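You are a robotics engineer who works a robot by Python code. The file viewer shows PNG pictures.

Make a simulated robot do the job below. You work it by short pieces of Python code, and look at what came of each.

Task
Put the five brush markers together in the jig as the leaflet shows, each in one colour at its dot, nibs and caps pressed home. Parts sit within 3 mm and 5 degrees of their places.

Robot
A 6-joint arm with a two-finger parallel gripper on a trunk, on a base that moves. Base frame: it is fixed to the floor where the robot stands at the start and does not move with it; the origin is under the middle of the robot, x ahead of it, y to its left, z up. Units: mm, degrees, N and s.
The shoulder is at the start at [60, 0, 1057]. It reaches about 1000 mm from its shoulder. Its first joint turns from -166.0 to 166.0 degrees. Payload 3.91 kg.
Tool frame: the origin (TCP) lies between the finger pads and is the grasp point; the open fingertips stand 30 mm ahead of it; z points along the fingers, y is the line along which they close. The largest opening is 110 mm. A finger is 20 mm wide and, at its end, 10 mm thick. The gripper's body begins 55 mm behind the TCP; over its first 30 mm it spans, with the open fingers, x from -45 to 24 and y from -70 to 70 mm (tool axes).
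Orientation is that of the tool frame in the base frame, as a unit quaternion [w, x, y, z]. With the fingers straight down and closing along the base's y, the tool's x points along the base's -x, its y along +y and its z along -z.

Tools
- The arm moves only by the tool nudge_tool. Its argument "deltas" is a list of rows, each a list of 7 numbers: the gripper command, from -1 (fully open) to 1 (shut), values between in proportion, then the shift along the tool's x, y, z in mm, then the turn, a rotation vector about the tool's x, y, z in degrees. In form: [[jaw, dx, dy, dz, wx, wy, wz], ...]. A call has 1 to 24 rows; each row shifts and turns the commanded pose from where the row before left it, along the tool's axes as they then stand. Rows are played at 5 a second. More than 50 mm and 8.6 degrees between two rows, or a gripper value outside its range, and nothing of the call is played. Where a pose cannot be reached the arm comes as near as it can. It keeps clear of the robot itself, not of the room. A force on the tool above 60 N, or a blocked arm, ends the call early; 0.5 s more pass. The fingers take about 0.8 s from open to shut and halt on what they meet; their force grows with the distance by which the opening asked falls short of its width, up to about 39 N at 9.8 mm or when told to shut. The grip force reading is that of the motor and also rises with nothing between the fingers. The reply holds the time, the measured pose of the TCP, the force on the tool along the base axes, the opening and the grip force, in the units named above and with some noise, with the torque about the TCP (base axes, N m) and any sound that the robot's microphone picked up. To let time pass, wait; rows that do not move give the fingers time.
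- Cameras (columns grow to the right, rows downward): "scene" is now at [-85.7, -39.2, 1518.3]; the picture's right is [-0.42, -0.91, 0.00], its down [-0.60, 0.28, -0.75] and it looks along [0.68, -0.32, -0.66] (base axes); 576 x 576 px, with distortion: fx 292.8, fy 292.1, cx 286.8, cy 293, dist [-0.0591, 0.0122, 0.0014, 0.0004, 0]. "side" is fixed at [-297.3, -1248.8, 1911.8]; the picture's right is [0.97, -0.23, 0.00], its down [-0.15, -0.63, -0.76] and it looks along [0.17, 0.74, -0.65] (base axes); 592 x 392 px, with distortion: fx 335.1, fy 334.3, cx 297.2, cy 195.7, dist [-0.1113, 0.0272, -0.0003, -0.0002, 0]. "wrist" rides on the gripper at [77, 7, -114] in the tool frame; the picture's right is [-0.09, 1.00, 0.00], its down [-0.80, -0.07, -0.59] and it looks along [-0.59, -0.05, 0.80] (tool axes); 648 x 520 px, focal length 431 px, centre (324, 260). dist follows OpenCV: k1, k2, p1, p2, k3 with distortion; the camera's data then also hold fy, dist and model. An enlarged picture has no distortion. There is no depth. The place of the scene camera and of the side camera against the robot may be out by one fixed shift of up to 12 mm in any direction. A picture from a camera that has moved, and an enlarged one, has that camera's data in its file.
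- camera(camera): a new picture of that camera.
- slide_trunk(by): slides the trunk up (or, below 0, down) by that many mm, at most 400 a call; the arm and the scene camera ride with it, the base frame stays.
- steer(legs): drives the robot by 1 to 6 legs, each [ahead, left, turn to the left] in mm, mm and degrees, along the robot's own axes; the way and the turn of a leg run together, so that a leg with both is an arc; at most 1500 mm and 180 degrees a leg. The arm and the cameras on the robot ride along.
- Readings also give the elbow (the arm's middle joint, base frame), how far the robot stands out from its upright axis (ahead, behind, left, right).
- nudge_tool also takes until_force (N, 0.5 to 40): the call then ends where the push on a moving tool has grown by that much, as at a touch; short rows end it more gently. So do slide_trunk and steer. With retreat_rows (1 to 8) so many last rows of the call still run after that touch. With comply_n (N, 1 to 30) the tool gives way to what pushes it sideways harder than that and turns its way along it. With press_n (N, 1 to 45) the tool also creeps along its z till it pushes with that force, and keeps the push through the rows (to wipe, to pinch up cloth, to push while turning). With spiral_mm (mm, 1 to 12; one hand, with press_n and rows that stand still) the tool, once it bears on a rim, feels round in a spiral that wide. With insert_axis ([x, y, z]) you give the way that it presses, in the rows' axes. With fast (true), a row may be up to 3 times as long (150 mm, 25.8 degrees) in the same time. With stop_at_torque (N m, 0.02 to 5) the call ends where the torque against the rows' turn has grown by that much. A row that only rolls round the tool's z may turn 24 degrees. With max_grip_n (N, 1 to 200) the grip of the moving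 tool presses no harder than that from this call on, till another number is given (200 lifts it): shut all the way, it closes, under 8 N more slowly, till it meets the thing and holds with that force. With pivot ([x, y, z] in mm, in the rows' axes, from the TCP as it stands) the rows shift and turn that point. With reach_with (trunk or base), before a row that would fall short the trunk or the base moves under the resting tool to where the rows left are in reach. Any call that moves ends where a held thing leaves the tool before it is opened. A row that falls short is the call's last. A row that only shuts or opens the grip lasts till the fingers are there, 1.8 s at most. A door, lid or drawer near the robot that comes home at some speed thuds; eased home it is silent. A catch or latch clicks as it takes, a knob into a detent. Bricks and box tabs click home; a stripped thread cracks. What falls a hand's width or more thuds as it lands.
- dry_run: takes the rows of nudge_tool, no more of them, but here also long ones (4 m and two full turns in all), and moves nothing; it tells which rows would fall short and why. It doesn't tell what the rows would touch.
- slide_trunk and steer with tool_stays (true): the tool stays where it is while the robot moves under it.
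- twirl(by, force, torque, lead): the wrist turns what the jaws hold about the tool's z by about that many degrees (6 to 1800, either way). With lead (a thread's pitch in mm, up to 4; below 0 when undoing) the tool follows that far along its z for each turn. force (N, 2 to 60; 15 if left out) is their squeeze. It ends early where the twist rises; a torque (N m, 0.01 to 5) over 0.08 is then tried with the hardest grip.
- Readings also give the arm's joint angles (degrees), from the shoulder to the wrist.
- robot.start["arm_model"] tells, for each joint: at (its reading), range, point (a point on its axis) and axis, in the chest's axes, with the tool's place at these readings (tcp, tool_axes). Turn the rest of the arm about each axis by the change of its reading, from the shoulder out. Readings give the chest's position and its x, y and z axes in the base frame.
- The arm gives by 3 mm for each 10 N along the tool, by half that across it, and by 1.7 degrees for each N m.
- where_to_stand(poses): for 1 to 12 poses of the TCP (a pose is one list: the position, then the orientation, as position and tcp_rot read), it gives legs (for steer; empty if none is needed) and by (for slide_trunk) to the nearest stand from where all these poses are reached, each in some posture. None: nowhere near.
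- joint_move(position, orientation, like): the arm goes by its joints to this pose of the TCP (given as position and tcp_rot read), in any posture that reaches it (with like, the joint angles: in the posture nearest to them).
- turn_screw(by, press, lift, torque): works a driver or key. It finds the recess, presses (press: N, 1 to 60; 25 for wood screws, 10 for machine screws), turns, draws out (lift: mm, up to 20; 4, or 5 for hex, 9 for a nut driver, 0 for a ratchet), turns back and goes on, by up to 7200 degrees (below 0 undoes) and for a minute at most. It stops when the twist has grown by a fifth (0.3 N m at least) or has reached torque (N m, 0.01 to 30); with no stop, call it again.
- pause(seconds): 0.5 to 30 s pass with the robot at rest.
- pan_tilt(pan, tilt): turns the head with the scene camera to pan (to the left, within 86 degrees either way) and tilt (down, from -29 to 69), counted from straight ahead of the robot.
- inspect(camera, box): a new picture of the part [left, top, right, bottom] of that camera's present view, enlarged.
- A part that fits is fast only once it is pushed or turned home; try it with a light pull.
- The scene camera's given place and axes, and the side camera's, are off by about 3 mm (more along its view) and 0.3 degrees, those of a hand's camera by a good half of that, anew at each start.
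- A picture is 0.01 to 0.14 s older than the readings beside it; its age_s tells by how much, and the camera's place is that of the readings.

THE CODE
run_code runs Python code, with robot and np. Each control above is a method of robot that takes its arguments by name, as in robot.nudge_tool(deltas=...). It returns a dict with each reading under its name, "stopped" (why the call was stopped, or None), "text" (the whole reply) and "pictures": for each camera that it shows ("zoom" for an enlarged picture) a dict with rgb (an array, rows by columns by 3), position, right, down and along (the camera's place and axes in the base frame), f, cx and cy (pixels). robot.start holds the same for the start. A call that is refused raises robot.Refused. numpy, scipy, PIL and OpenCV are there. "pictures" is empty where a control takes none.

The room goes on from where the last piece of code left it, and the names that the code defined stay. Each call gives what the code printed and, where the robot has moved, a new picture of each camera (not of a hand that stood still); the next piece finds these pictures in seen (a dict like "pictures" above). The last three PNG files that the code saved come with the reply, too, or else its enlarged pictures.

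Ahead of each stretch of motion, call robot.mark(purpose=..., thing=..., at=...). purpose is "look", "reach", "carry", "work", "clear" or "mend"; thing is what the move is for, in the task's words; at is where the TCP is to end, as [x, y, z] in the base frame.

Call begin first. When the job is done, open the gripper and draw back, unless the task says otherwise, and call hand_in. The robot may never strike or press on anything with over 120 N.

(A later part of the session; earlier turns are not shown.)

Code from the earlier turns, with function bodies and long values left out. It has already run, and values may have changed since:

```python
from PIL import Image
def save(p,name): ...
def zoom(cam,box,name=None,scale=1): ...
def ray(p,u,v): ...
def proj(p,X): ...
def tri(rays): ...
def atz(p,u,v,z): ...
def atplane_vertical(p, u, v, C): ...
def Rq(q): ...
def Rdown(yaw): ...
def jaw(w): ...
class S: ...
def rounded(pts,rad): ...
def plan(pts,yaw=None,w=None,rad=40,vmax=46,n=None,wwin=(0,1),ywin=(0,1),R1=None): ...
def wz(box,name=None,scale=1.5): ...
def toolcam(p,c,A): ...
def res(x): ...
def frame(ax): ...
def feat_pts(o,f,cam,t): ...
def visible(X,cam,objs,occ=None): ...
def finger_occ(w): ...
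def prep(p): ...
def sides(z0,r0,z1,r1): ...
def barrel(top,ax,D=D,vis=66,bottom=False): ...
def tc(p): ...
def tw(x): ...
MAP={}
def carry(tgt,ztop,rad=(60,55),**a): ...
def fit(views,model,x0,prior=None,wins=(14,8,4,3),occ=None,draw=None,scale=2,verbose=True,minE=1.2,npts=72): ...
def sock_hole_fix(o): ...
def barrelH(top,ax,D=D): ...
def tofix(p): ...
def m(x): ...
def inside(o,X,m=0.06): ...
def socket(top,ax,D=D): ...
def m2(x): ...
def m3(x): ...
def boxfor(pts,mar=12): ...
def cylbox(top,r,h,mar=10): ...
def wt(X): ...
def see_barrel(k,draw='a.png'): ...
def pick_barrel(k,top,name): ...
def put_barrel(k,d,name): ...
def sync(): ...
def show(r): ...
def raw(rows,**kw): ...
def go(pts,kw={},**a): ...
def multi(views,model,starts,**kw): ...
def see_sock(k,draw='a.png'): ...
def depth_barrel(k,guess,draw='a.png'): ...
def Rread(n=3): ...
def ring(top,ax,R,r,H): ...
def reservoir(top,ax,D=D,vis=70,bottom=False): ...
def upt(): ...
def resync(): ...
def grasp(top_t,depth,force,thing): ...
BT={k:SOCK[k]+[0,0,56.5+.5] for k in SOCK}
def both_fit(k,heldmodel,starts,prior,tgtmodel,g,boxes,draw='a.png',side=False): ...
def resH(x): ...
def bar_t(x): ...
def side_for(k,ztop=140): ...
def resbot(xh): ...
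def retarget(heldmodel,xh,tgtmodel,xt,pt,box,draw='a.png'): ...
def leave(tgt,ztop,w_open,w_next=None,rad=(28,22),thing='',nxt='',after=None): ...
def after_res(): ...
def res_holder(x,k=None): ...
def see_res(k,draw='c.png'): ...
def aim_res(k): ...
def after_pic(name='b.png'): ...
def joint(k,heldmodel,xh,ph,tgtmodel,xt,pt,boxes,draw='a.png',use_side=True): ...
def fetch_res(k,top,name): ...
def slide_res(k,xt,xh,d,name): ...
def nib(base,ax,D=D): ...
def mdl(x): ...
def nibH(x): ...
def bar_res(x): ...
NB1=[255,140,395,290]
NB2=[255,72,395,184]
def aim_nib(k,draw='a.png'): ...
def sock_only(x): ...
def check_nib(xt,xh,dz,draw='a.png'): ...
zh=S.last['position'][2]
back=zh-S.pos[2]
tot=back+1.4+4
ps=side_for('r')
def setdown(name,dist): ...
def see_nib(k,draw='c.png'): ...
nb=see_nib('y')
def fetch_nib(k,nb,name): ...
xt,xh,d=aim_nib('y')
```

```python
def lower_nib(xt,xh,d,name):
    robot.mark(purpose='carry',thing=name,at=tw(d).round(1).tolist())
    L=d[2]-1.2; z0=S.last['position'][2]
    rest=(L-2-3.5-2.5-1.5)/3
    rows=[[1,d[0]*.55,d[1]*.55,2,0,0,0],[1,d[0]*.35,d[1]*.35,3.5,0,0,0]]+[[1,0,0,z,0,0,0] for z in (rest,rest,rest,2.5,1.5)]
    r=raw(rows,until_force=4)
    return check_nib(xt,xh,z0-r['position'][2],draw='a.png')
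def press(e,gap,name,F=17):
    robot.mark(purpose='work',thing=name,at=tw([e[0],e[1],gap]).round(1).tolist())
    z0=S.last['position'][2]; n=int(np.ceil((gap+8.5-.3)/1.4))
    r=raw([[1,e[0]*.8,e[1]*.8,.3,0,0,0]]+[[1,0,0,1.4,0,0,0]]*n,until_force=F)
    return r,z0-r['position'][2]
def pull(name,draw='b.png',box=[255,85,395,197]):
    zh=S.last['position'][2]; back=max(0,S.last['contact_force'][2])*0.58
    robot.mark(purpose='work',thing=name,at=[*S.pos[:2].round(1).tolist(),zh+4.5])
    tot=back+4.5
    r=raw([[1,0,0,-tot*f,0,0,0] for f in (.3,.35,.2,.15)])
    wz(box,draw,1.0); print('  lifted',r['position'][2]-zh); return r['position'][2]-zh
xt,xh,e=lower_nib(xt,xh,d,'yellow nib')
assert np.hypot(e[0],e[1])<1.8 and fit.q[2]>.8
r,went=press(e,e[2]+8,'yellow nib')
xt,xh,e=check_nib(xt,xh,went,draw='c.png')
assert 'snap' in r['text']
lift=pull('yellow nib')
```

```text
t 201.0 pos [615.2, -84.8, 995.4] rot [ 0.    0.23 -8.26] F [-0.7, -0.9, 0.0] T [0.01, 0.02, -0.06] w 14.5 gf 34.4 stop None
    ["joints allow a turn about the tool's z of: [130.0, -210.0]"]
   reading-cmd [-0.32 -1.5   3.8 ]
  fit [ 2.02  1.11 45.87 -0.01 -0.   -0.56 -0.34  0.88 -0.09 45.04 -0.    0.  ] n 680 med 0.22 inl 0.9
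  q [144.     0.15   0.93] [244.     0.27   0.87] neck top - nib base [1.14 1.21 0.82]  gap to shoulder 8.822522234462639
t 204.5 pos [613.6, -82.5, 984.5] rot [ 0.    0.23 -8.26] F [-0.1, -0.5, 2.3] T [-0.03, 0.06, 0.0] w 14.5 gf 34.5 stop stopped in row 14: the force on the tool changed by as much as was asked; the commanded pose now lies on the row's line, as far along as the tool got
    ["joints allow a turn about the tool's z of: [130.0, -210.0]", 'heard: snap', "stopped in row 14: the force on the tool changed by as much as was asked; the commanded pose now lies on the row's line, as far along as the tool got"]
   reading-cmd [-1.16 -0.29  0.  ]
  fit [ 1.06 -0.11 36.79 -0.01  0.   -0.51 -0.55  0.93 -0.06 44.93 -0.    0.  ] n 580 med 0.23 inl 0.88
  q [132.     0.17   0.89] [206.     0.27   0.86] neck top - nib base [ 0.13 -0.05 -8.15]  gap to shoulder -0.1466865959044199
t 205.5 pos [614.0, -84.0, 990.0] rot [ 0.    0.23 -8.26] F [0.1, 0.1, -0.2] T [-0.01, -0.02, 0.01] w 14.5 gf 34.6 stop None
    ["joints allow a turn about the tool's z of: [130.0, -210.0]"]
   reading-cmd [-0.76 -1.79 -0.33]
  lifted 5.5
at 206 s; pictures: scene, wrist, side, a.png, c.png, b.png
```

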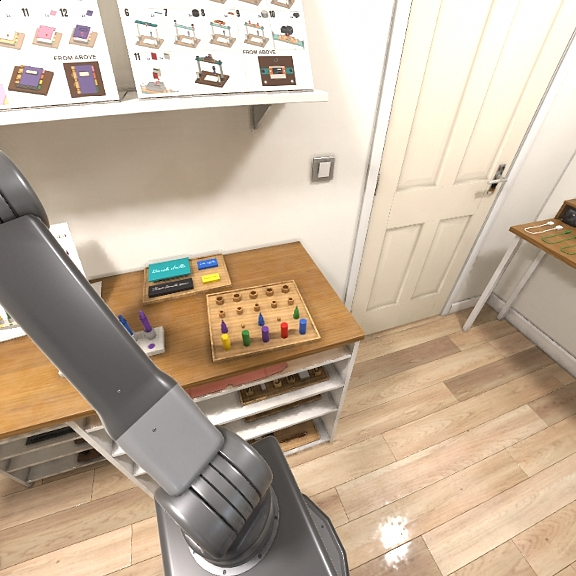

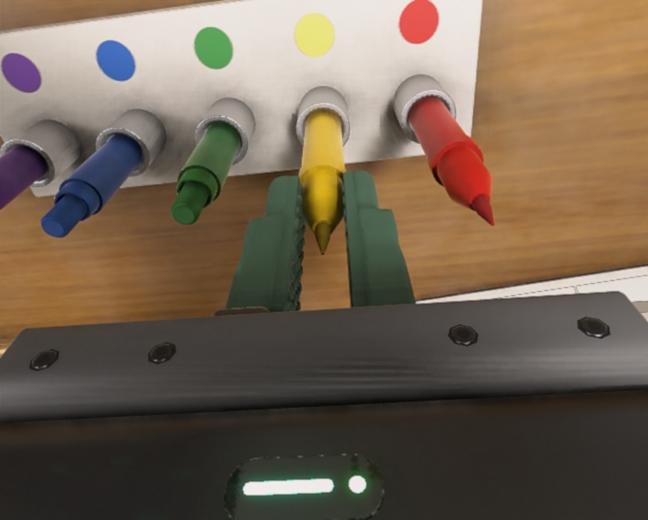

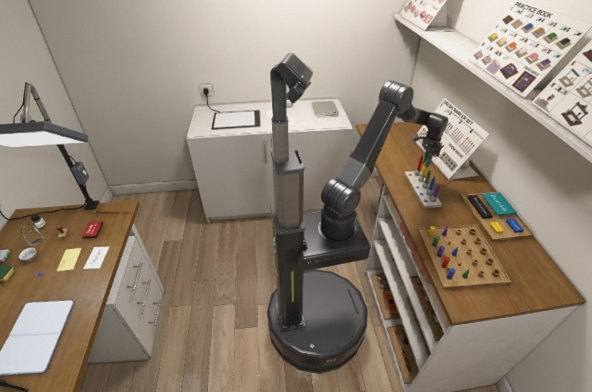

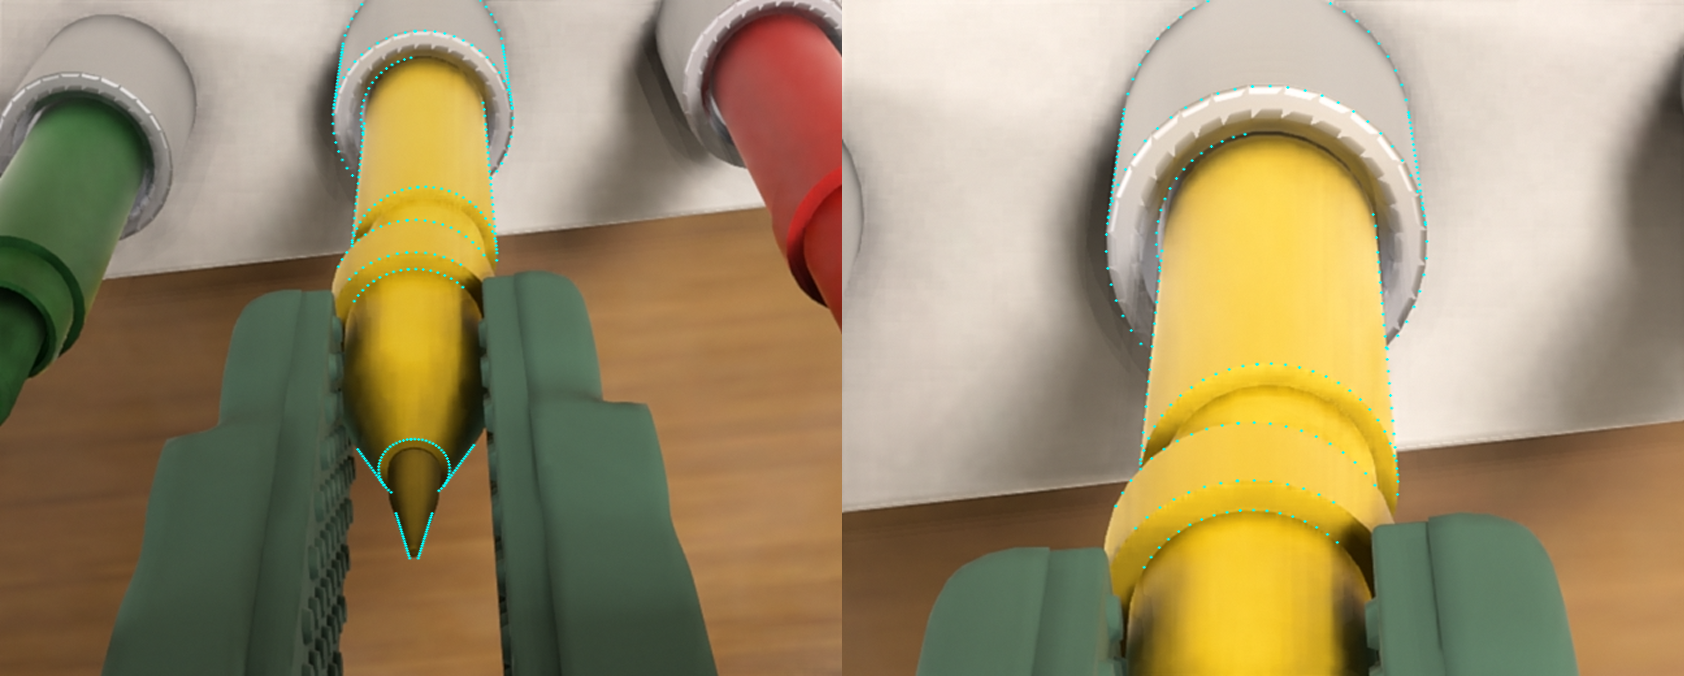

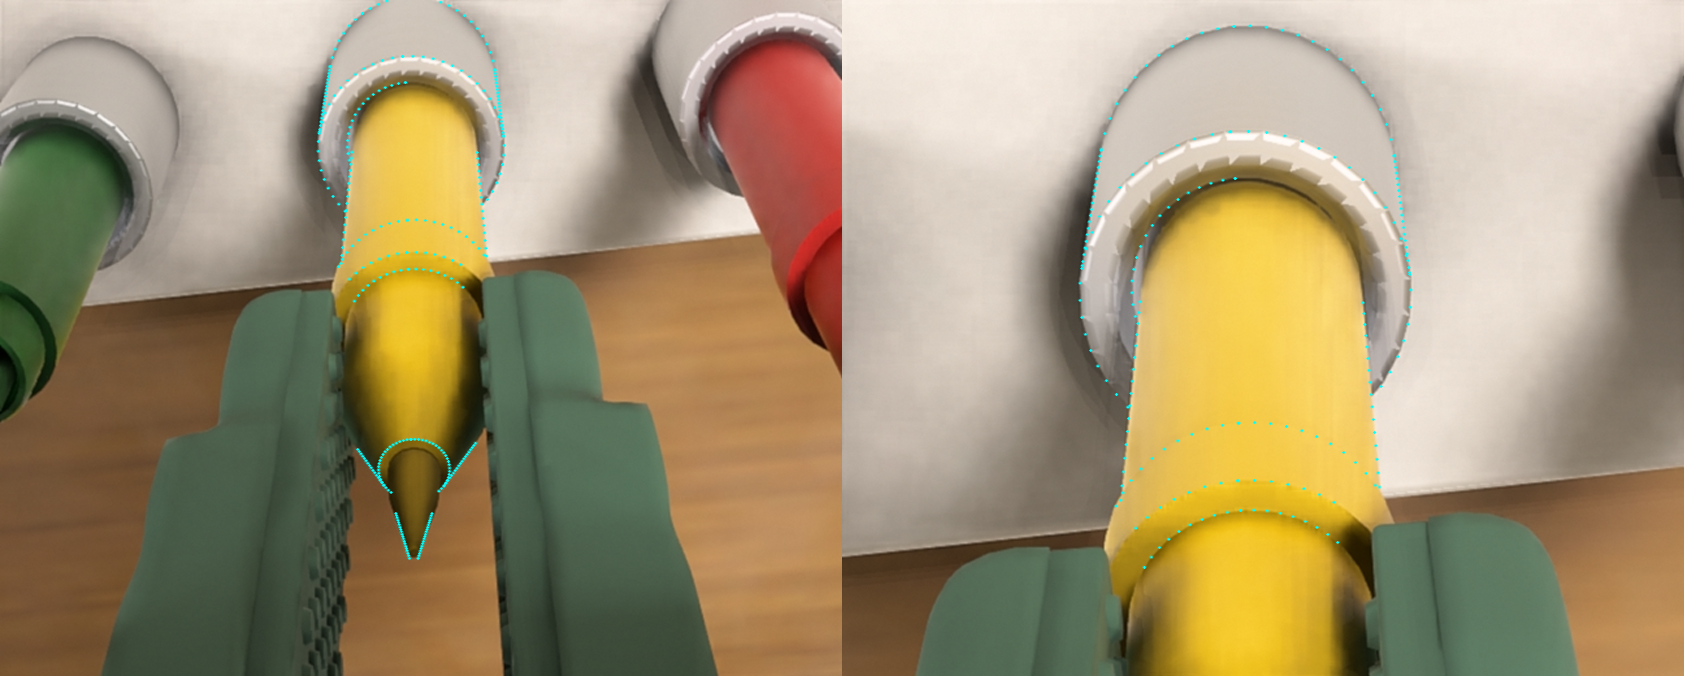

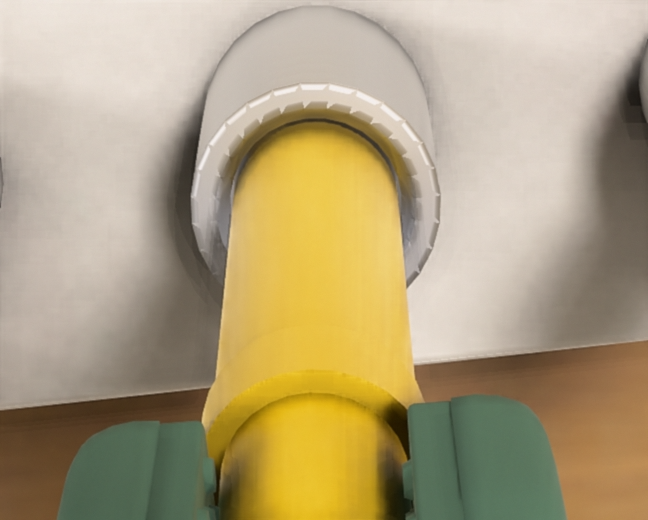

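```python
def setdown(name,dist):
    robot.mark(purpose='carry',thing=name,at=(np.array(S.last['position'])-[0,0,dist]).round(1).tolist())
    return raw([[1,0,0,z,0,0,0] for z in (dist*.45,dist*.35,1.1,1.1,1.0,1.0,1.0)],until_force=3)
def aim_nib(k,draw='a.png'):
    oc=finger_occ(S.last['gripper_width'])
    v1=tc(wz(NB1)); v2=tc(wz(NB2)); g=wt(BT[k]); u=upt(); g=g-np.array([u[0],u[1],0])*g[2]
    ph=[1,.5,1,.01,.01]
    xh=multi([v1],lambda x:[nibH(x)],[[dx,0,42+dz,0,0] for dx in (-2,-1,0,1,2) for dz in (-1.5,.5,2.5)],prior=ph,wins=(7,5,3),occ=oc); qh=fit.q
    hm=dict(nibH(xh),feats=[]); pt=[2,2,1,.01,.01,.2,.2]
    xt=multi([v2],lambda x:bar_res(x)+[hm],[np.r_[g+[dx,dy,0],0,0,0,0] for dx in (-2,-1,0,1,2) for dy in (-1.5,0,1.5)],prior=pt,wins=(10,6,4,3),occ=oc); qt=fit.q
    print('  q',np.round(qh,2),np.round(qt,2),'expected',g)
    xt,xh=joint(k,nibH,xh,ph,bar_res,xt,pt,[NB1,NB2],draw=draw)
    d=xt[:3]-xh[:3]; print('  delta',d,'nib tilt',np.degrees(xh[3:5]),'barrel tilt',np.degrees(xt[3:5]+u[:2])); return xt,xh,d
r=setdown('yellow nib',lift)
r=leave(MAP['Ng']+[0,0,45],1052,34,rad=(22,90),thing='yellow nib',nxt='green nib')
nb=see_nib('g')
assert fit.q[2]>.88 and np.abs(nb[:2]).max()<6
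r=fetch_nib('g',nb,'green nib')
xt,xh,d=aim_nib('g')
```

```text
t 207.0 pos [613.9, -82.5, 983.7] rot [-0.11  0.23 -8.26] F [-0.6, 0.6, -0.1] T [-0.04, 0.01, 0.0] w 14.5 gf 34.5 stop stopped in row 5: the force on the tool changed by as much as was asked; the commanded pose now lies on the row's line, as far along as the tool got
    ["joints allow a turn about the tool's z of: [130.0, -210.0]", "stopped in row 5: the force on the tool changed by as much as was asked; the commanded pose now lies on the row's line, as far along as the tool got"]
   reading-cmd [-0.86 -0.29  0.  ]
t 207.8 pos [613.5, -82.1, 983.8] rot [ 0.34  0.11 -8.26] F [-1.0, 0.0, 0.3] T [-0.03, 0.0, 0.0] w 33.8 gf 0.1 stop None
    ['mean force: [0.19, -0.64, -0.06]', "joints allow a turn about the tool's z of: [130.0, -210.0]"]
t 212.5 pos [497.9, -665.7, 944.7] rot [ 0.11 -0.23 -8.72] F [-1.4, 0.0, 0.8] T [0.03, -0.01, -0.03] w 33.8 gf 0.1 stop None
    ["joints allow a turn about the tool's z of: [190.0, -140.0]"]
   reading-cmd [ 0.07 -4.97 -1.05]
  fit [ 0.72  4.91 97.24 -0.    0.  ] n 240 med 0.15 inl 0.93
  expected [ 0.81  4.91 96.65] found [ 0.72  4.91 97.24]
t 214.9 pos [498.1, -658.3, 892.0] rot [ 0.11 -0.34 -8.72] F [-1.6, -1.4, 1.1] T [-0.08, 0.04, 0.0] w 14.8 gf 21.8 stop None
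    ['mean force: [-0.3, -0.64, 0.29]', "joints allow a turn about the tool's z of: [190.0, -150.0]"]
   reading-cmd [0.21 1.19 2.58]
t 219.6 pos [608.0, -132.2, 1010.7] rot [ 0.   -0.23 -8.72] F [0.7, -0.8, -0.3] T [-0.01, 0.0, -0.01] w 14.5 gf 35.2 stop None
    ["joints allow a turn about the tool's z of: [130.0, -200.0]"]
   reading-cmd [ 0.63  3.11 -2.84]
  q [138.     0.21   0.91] [345.     0.28   0.88] expected [-0.08 -3.11 63.66]
  wrist only [-0.75 -2.75 64.2  -0.01 -0.   -0.41 -0.04 -0.05  0.11 44.15 -0.01 -0.01] [654.     0.24   0.9 ] 
  with side  [-0.77 -2.75 64.25 -0.01 -0.   -0.32 -0.01  0.    0.11 44.   -0.01 -0.01 -1.5   3.31] [1108.      0.29    0.85] [453.     0.45   0.77]
  delta [-0.78 -2.87 20.26] nib tilt [-0.34 -0.39] barrel tilt [-0.6   0.01]
at 220 s; pictures: scene, wrist, side, c.png, a.png
```

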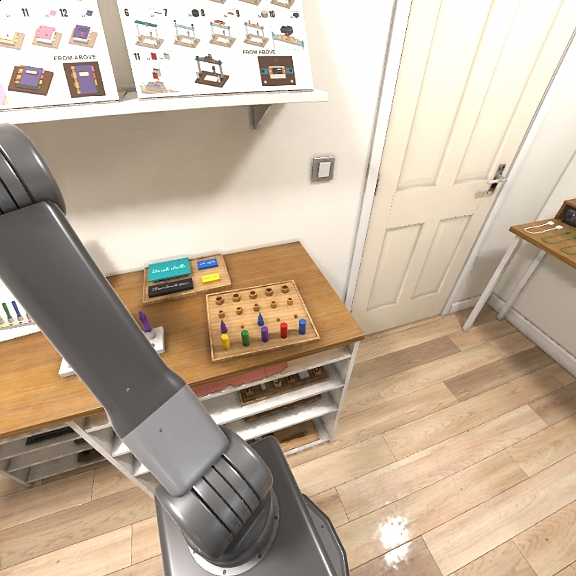

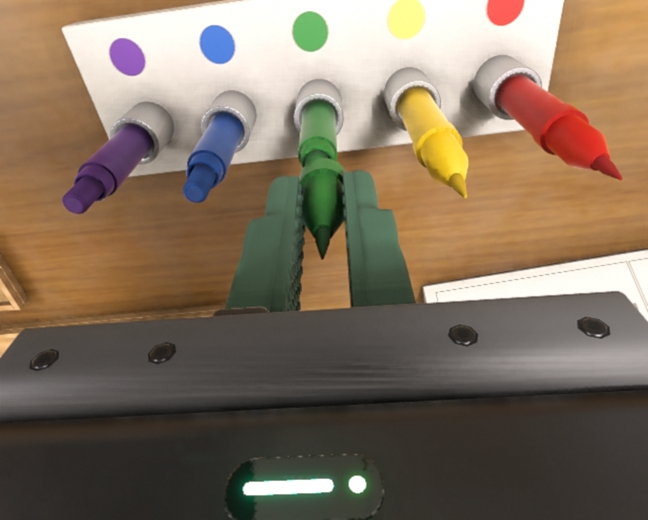

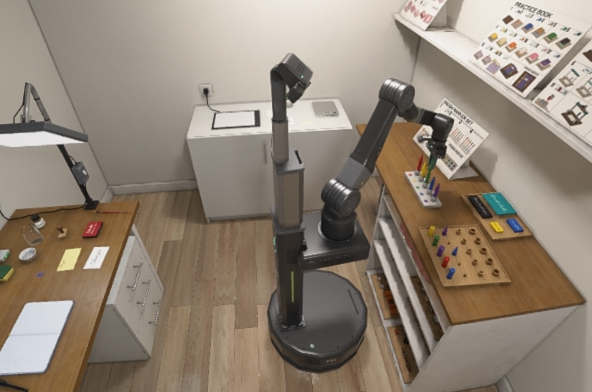

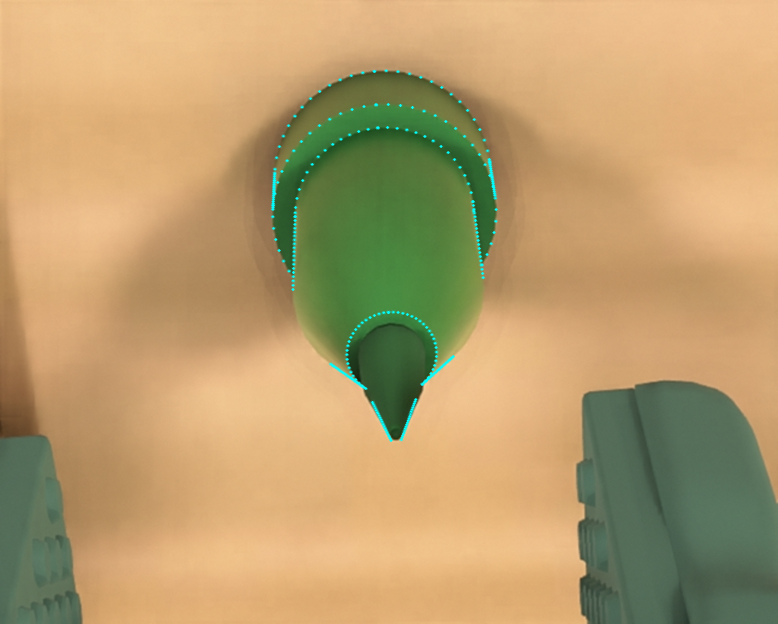

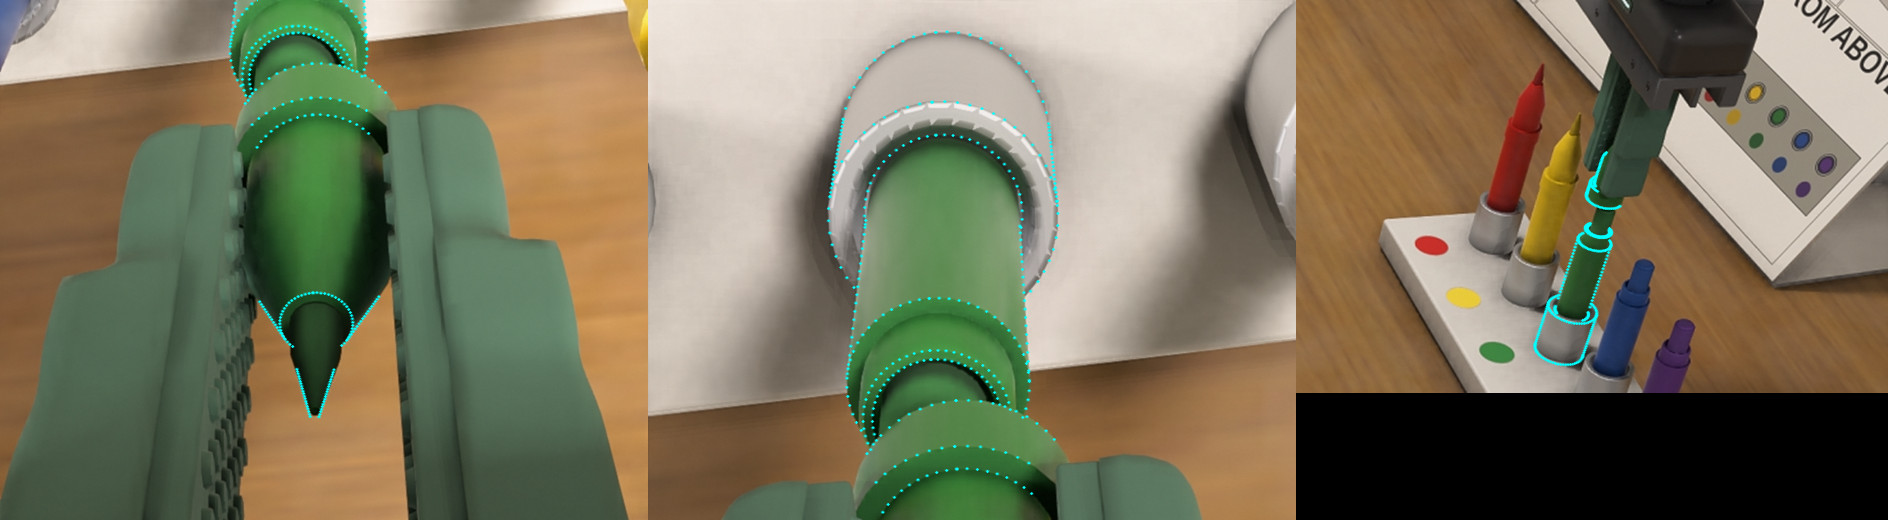

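```python
def fade():
    e1=np.array(S.last['position'])-S.pos
    f=S.R.inv().apply(0.48*e1); print('  fade',f); return f
f=fade()
xt,xh,e=lower_nib(xt,xh,d+[f[0],f[1],min(0,f[2])*0+f[2]*.5],'green nib')
assert np.hypot(e[0],e[1])<1.8 and fit.q[2]>.8
r,went=press(e,e[2]+8,'green nib')
xt,xh,e=check_nib(xt,xh,went,draw='c.png')
assert 'snap' in r['text']
lift=pull('green nib')
```

```text
fade [-0.08  1.52  1.36]
t 221.3 pos [607.0, -134.9, 992.4] rot [ 0.   -0.23 -8.72] F [0.1, -0.6, 0.1] T [0.02, 0.01, 0.0] w 14.5 gf 35.5 stop None
    ["joints allow a turn about the tool's z of: [130.0, -200.0]"]
   reading-cmd [-0.96  1.72 -1.4 ]
  fit [ 0.87 -0.7  44.72 -0.01  0.   -0.56 -0.04 -0.16  0.09 44.39 -0.01 -0.01] n 668 med 0.23 inl 0.89
  q [132.     0.15   0.91] [258.     0.28   0.86] neck top - nib base [ 1.03 -0.79  0.34]  gap to shoulder 8.337129083421857
t 224.2 pos [606.4, -135.0, 983.0] rot [ 0.   -0.34 -8.72] F [-1.5, 0.0, 14.6] T [-0.02, 0.12, -0.02] w 14.5 gf 35.4 stop None
    ["joints allow a turn about the tool's z of: [130.0, -200.0]", 'heard: snap']
   reading-cmd [-0.64  2.13  6.3 ]
  fit [ 0.22 -0.   35.73 -0.01 -0.01 -0.53  0.03 -0.18  0.05 44.36 -0.01 -0.01] n 570 med 0.22 inl 0.87
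  q [113.     0.12   0.9 ] [214.     0.27   0.86] neck top - nib base [ 0.39 -0.05 -8.63]  gap to shoulder -0.6313717451204539
t 225.2 pos [606.1, -135.6, 987.7] rot [ 0.   -0.23 -8.72] F [-0.4, 0.3, -0.2] T [0.02, 0.01, 0.0] w 14.5 gf 35.1 stop None
    ["joints allow a turn about the tool's z of: [130.0, -200.0]"]
   reading-cmd [-0.94  1.53 -1.97]
  lifted 4.7000000000000455
at 225 s; pictures: scene, wrist, side, a.png, c.png, b.png
```

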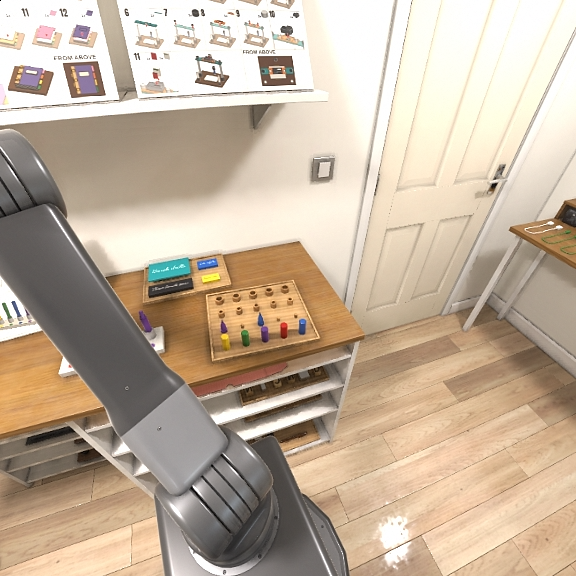

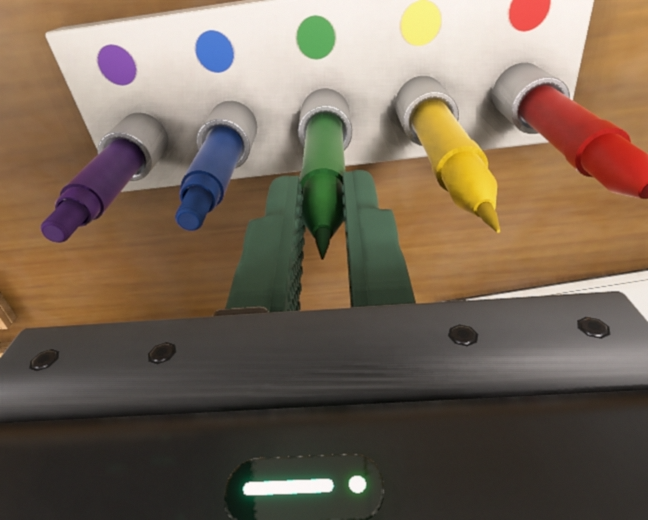

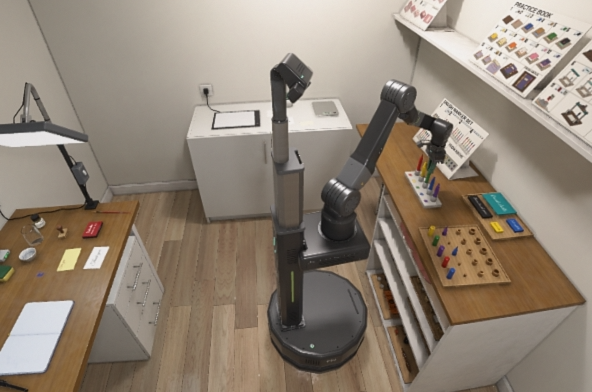

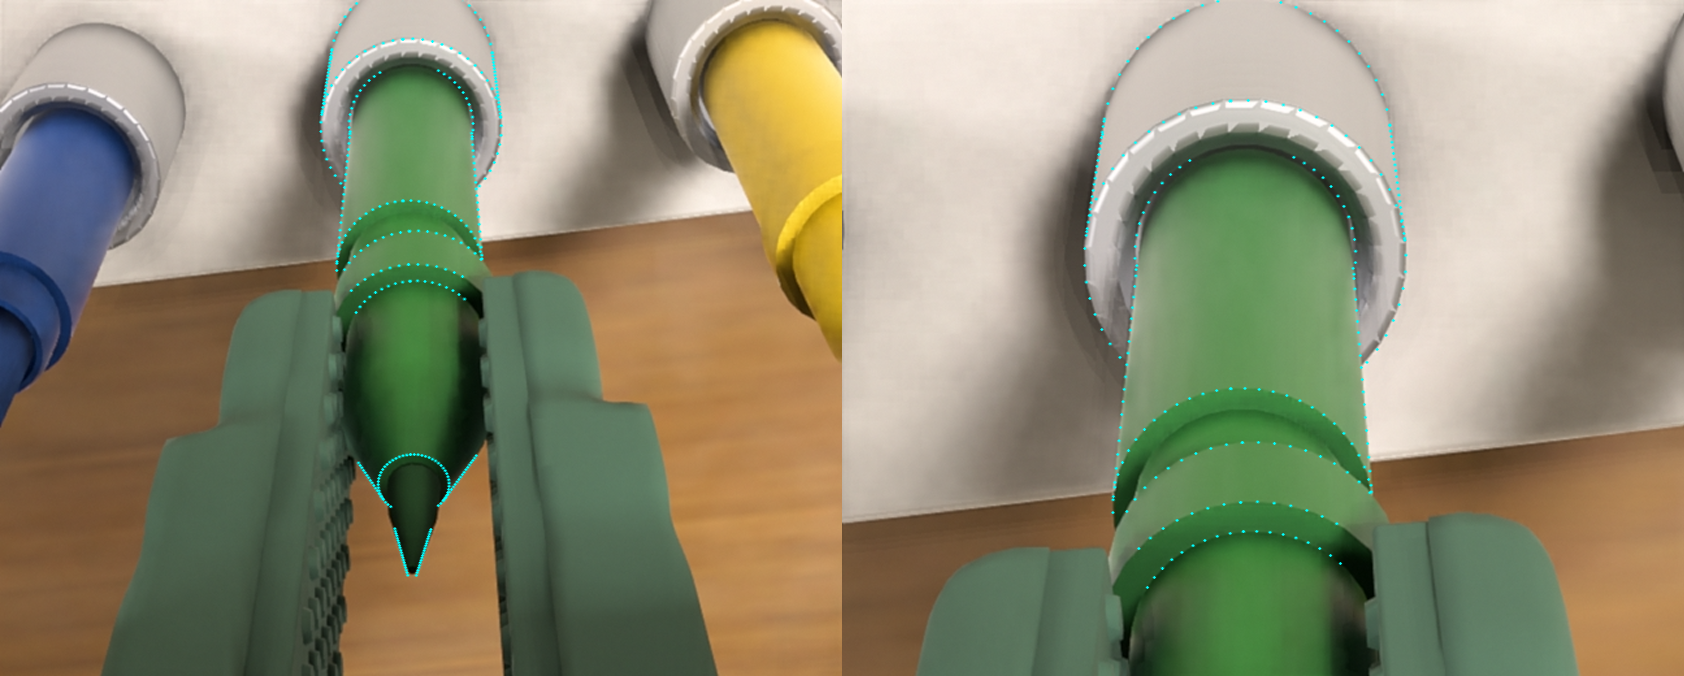

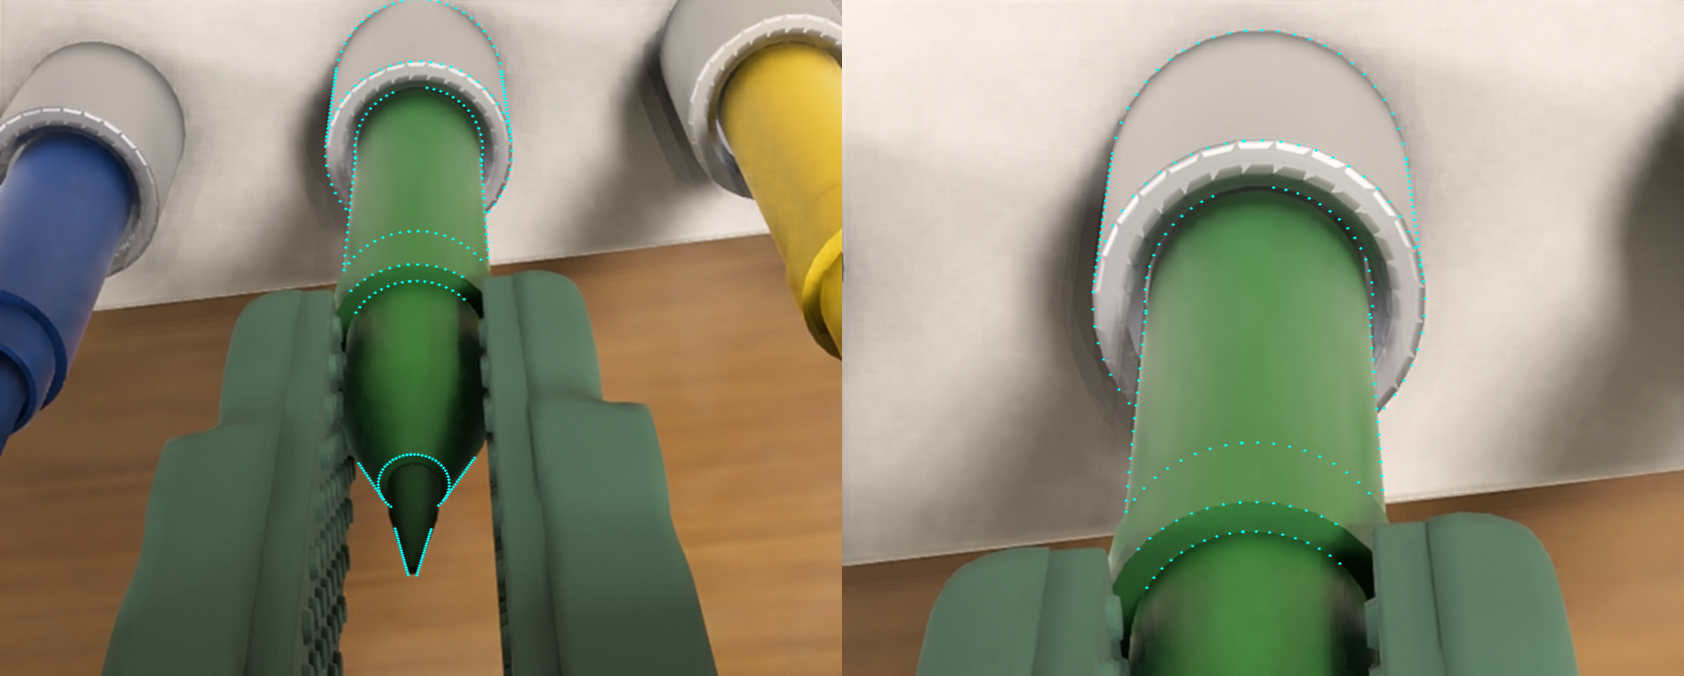

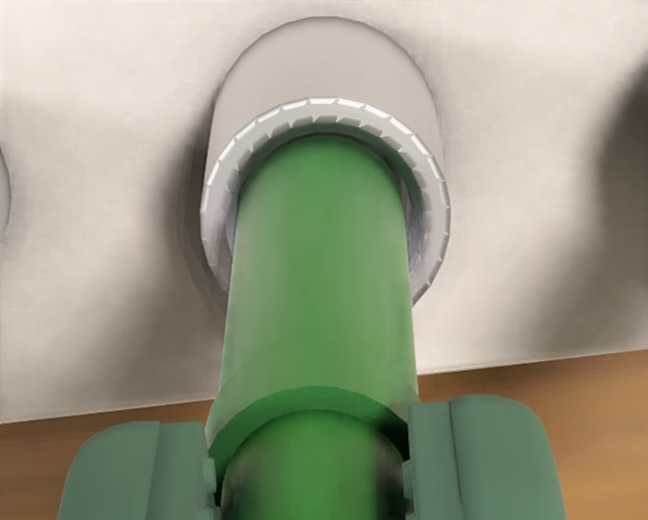

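```python
def fetch_nib(k,nb,name):
    f=fade(); S.pos=.6*S.pos+.4*np.array(S.last['position'])
    r=grasp(nb+f-[0,0,52.7],41.0,35,name); assert 12<r['gripper_width']<16.5 and not r['stopped']
    S.pos=.5*S.pos+.5*np.array(r['position'])
    tgt=BT[k]+[-.5,0,15+42.5+11]
    robot.mark(purpose='carry',thing=name,at=tgt.round(1).tolist())
    return carry(tgt,1044,rad=(100,26))
r=setdown('green nib',lift)
r=leave(MAP['Nb']+[0,0,45],1052,34,rad=(22,90),thing='green nib',nxt='blue nib')
nb=see_nib('b')
assert fit.q[2]>.88 and np.abs(nb[:2]).max()<6
r=fetch_nib('b',nb,'blue nib')
xt,xh,d=aim_nib('b')
```

```text
t 227.1 pos [605.4, -135.3, 983.8] rot [ 0.   -0.34 -8.72] F [0.6, -0.2, 0.4] T [0.01, -0.06, 0.01] w 14.5 gf 35.3 stop stopped in row 7: the force on the tool changed by as much as was asked; the commanded pose now lies on the row's line, as far along as the tool got
    ["joints allow a turn about the tool's z of: [130.0, -200.0]", "stopped in row 7: the force on the tool changed by as much as was asked; the commanded pose now lies on the row's line, as far along as the tool got"]
   reading-cmd [-1.64  1.83  0.  ]
t 227.8 pos [606.1, -134.6, 984.1] rot [-0.11 -0.11 -8.6 ] F [-0.1, -1.2, -0.4] T [-0.01, -0.01, 0.0] w 33.5 gf 0.0 stop None
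    ['mean force: [0.01, -0.21, 0.13]', "joints allow a turn about the tool's z of: [130.0, -200.0]"]
t 231.9 pos [516.7, -550.0, 944.2] rot [ 0.   -0.11 -8.6 ] F [-0.3, 0.6, 0.7] T [0.01, 0.0, 0.0] w 33.5 gf 0.1 stop None
    ["joints allow a turn about the tool's z of: [180.0, -160.0]"]
   reading-cmd [-0.2   0.16 -1.88]
  fit [-1.43  0.54 96.41 -0.    0.  ] n 250 med 0.2 inl 0.93
  expected [-0.22 -0.13 95.82] found [-1.43  0.54 96.41]
  fade [0.1  0.06 0.9 ]
t 234.3 pos [517.9, -551.2, 889.6] rot [ 0.23  0.11 -8.72] F [0.1, 0.9, -0.8] T [-0.01, -0.04, 0.0] w 14.5 gf 34.5 stop None
    ['mean force: [-0.18, 0.11, 0.31]', "joints allow a turn about the tool's z of: [180.0, -160.0]"]
   reading-cmd [-0.32 -1.5  -0.11]
t 238.2 pos [601.4, -188.2, 1015.8] rot [ 0.11  0.11 -8.72] F [-0.2, -0.6, -0.2] T [0.04, 0.01, -0.03] w 14.5 gf 34.4 stop None
    ["joints allow a turn about the tool's z of: [140.0, -200.0]"]
   reading-cmd [ 0.1  -0.84  0.26]
  q [139.     0.19   0.91] [368.     0.27   0.85] expected [-0.42  0.77 68.76]
  wrist only [ 0.32  1.19 69.01 -0.01  0.   -0.35 -0.2   0.03 -0.07 41.85 -0.    0.  ] [678.     0.25   0.88] 
  with side  [ 0.28  1.19 69.11 -0.    0.   -0.21 -0.17 -0.02 -0.08 41.96 -0.    0.   -1.98  3.69] [1114.      0.34    0.86] [436.     0.56   0.8 ]
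  delta [ 0.3   1.26 27.14] nib tilt [-0.19  0.07] barrel tilt [-0.16  0.12]
at 238 s; pictures: scene, wrist, side, c.png, a.png
```

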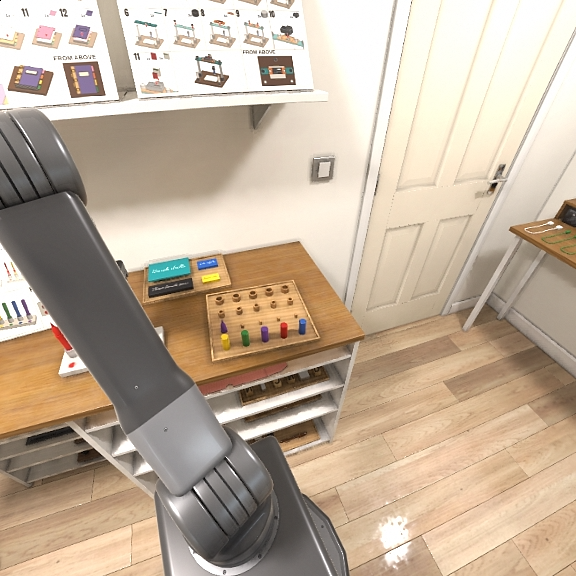

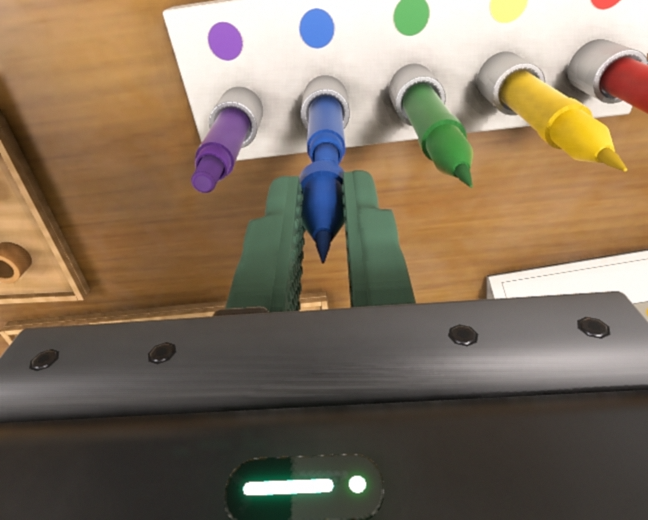

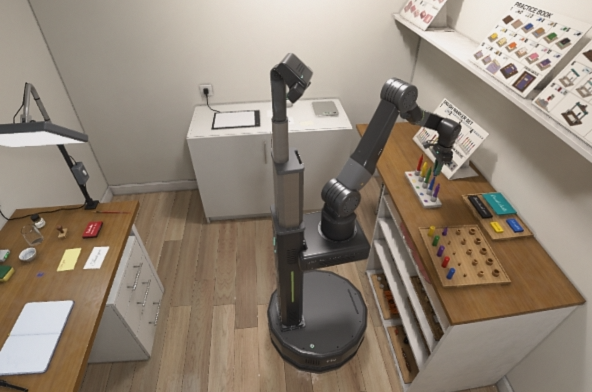

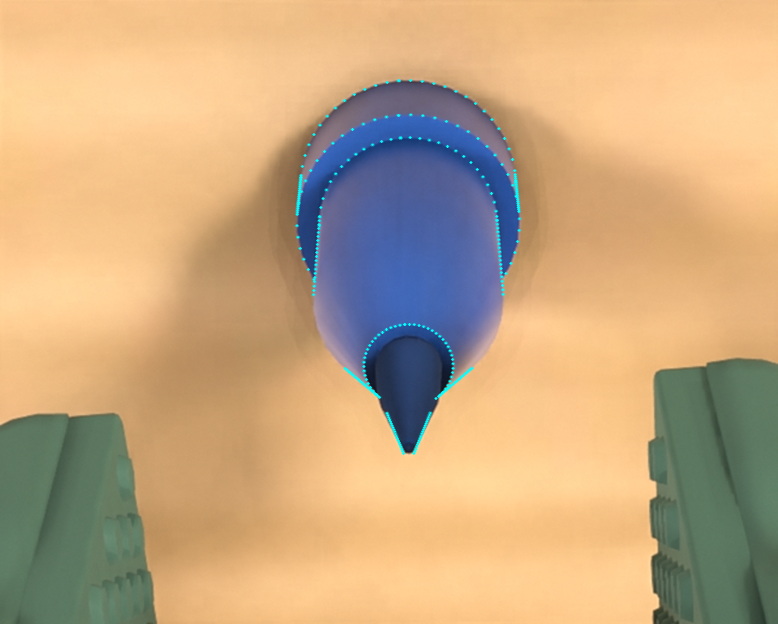

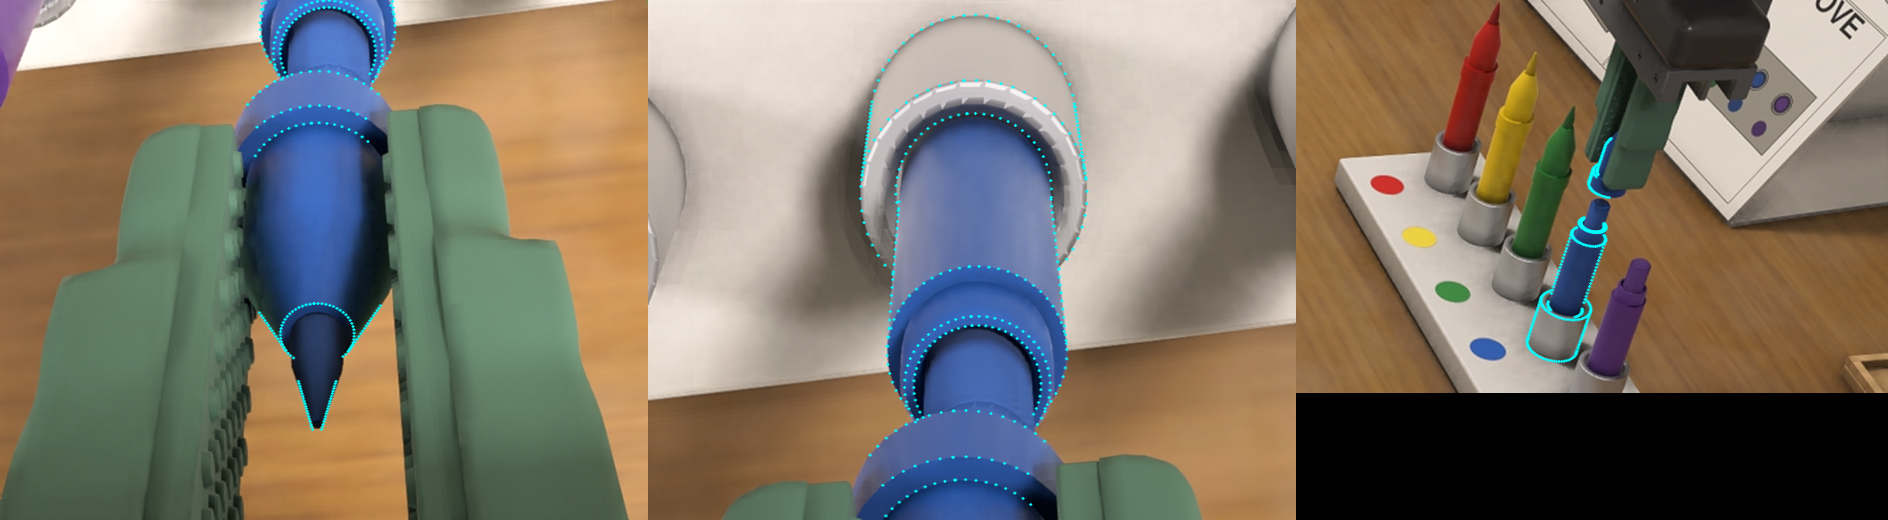

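```python
def do_nib(name):
    global xt,xh,e,lift,r
    f=fade()
    xt,xh,e=lower_nib(xt,xh,d+[f[0],f[1],f[2]*.5],name)
    assert np.hypot(e[0],e[1])<1.8 and fit.q[2]>.8
    r,went=press(e,e[2]+8,name)
    xt,xh,e=check_nib(xt,xh,went,draw='c.png')
    assert 'snap' in r['text']
    lift=pull(name)
do_nib('blue nib')
```

```text
fade [-0.11 -0.39 -0.12]
t 240.0 pos [602.1, -184.7, 990.3] rot [ 0.11  0.11 -8.72] F [0.0, 0.6, 0.2] T [0.04, 0.01, 0.01] w 14.5 gf 34.5 stop None
    ["joints allow a turn about the tool's z of: [140.0, -200.0]"]
   reading-cmd [0.85 1.86 0.64]
  fit [ 0.5  -0.66 41.84 -0.01 -0.   -0.52 -0.21 -0.09 -0.06 42.16 -0.    0.  ] n 657 med 0.24 inl 0.89
  q [137.     0.18   0.91] [255.     0.29   0.83] neck top - nib base [ 0.59 -0.6  -0.32]  gap to shoulder 7.683399403058857
t 243.2 pos [601.2, -187.3, 980.8] rot [ 0.11  0.11 -8.72] F [0.0, 0.4, 2.9] T [0.0, 0.0, -0.01] w 14.5 gf 34.4 stop stopped in row 13: the force on the tool changed by as much as was asked; the commanded pose now lies on the row's line, as far along as the tool got
    ["joints allow a turn about the tool's z of: [140.0, -200.0]", 'heard: snap', "stopped in row 13: the force on the tool changed by as much as was asked; the commanded pose now lies on the row's line, as far along as the tool got"]
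   reading-cmd [ 0.5  -0.34  0.  ]
  fit [ 0.13 -0.07 33.63 -0.01 -0.   -0.52 -0.07 -0.07 -0.07 42.   -0.    0.  ] n 562 med 0.26 inl 0.89
  q [120.     0.16   0.92] [210.     0.3    0.86] neck top - nib base [ 0.2   0.   -8.36]  gap to shoulder -0.36146464615660534
t 244.2 pos [601.3, -185.7, 985.2] rot [ 0.11  0.23 -8.72] F [0.3, -0.1, -0.5] T [-0.02, -0.04, -0.01] w 14.5 gf 34.6 stop None
    ["joints allow a turn about the tool's z of: [140.0, -200.0]"]
   reading-cmd [ 0.6   1.26 -1.78]
  lifted 4.400000000000091
at 244 s; pictures: scene, wrist, side, a.png, c.png, b.png
```

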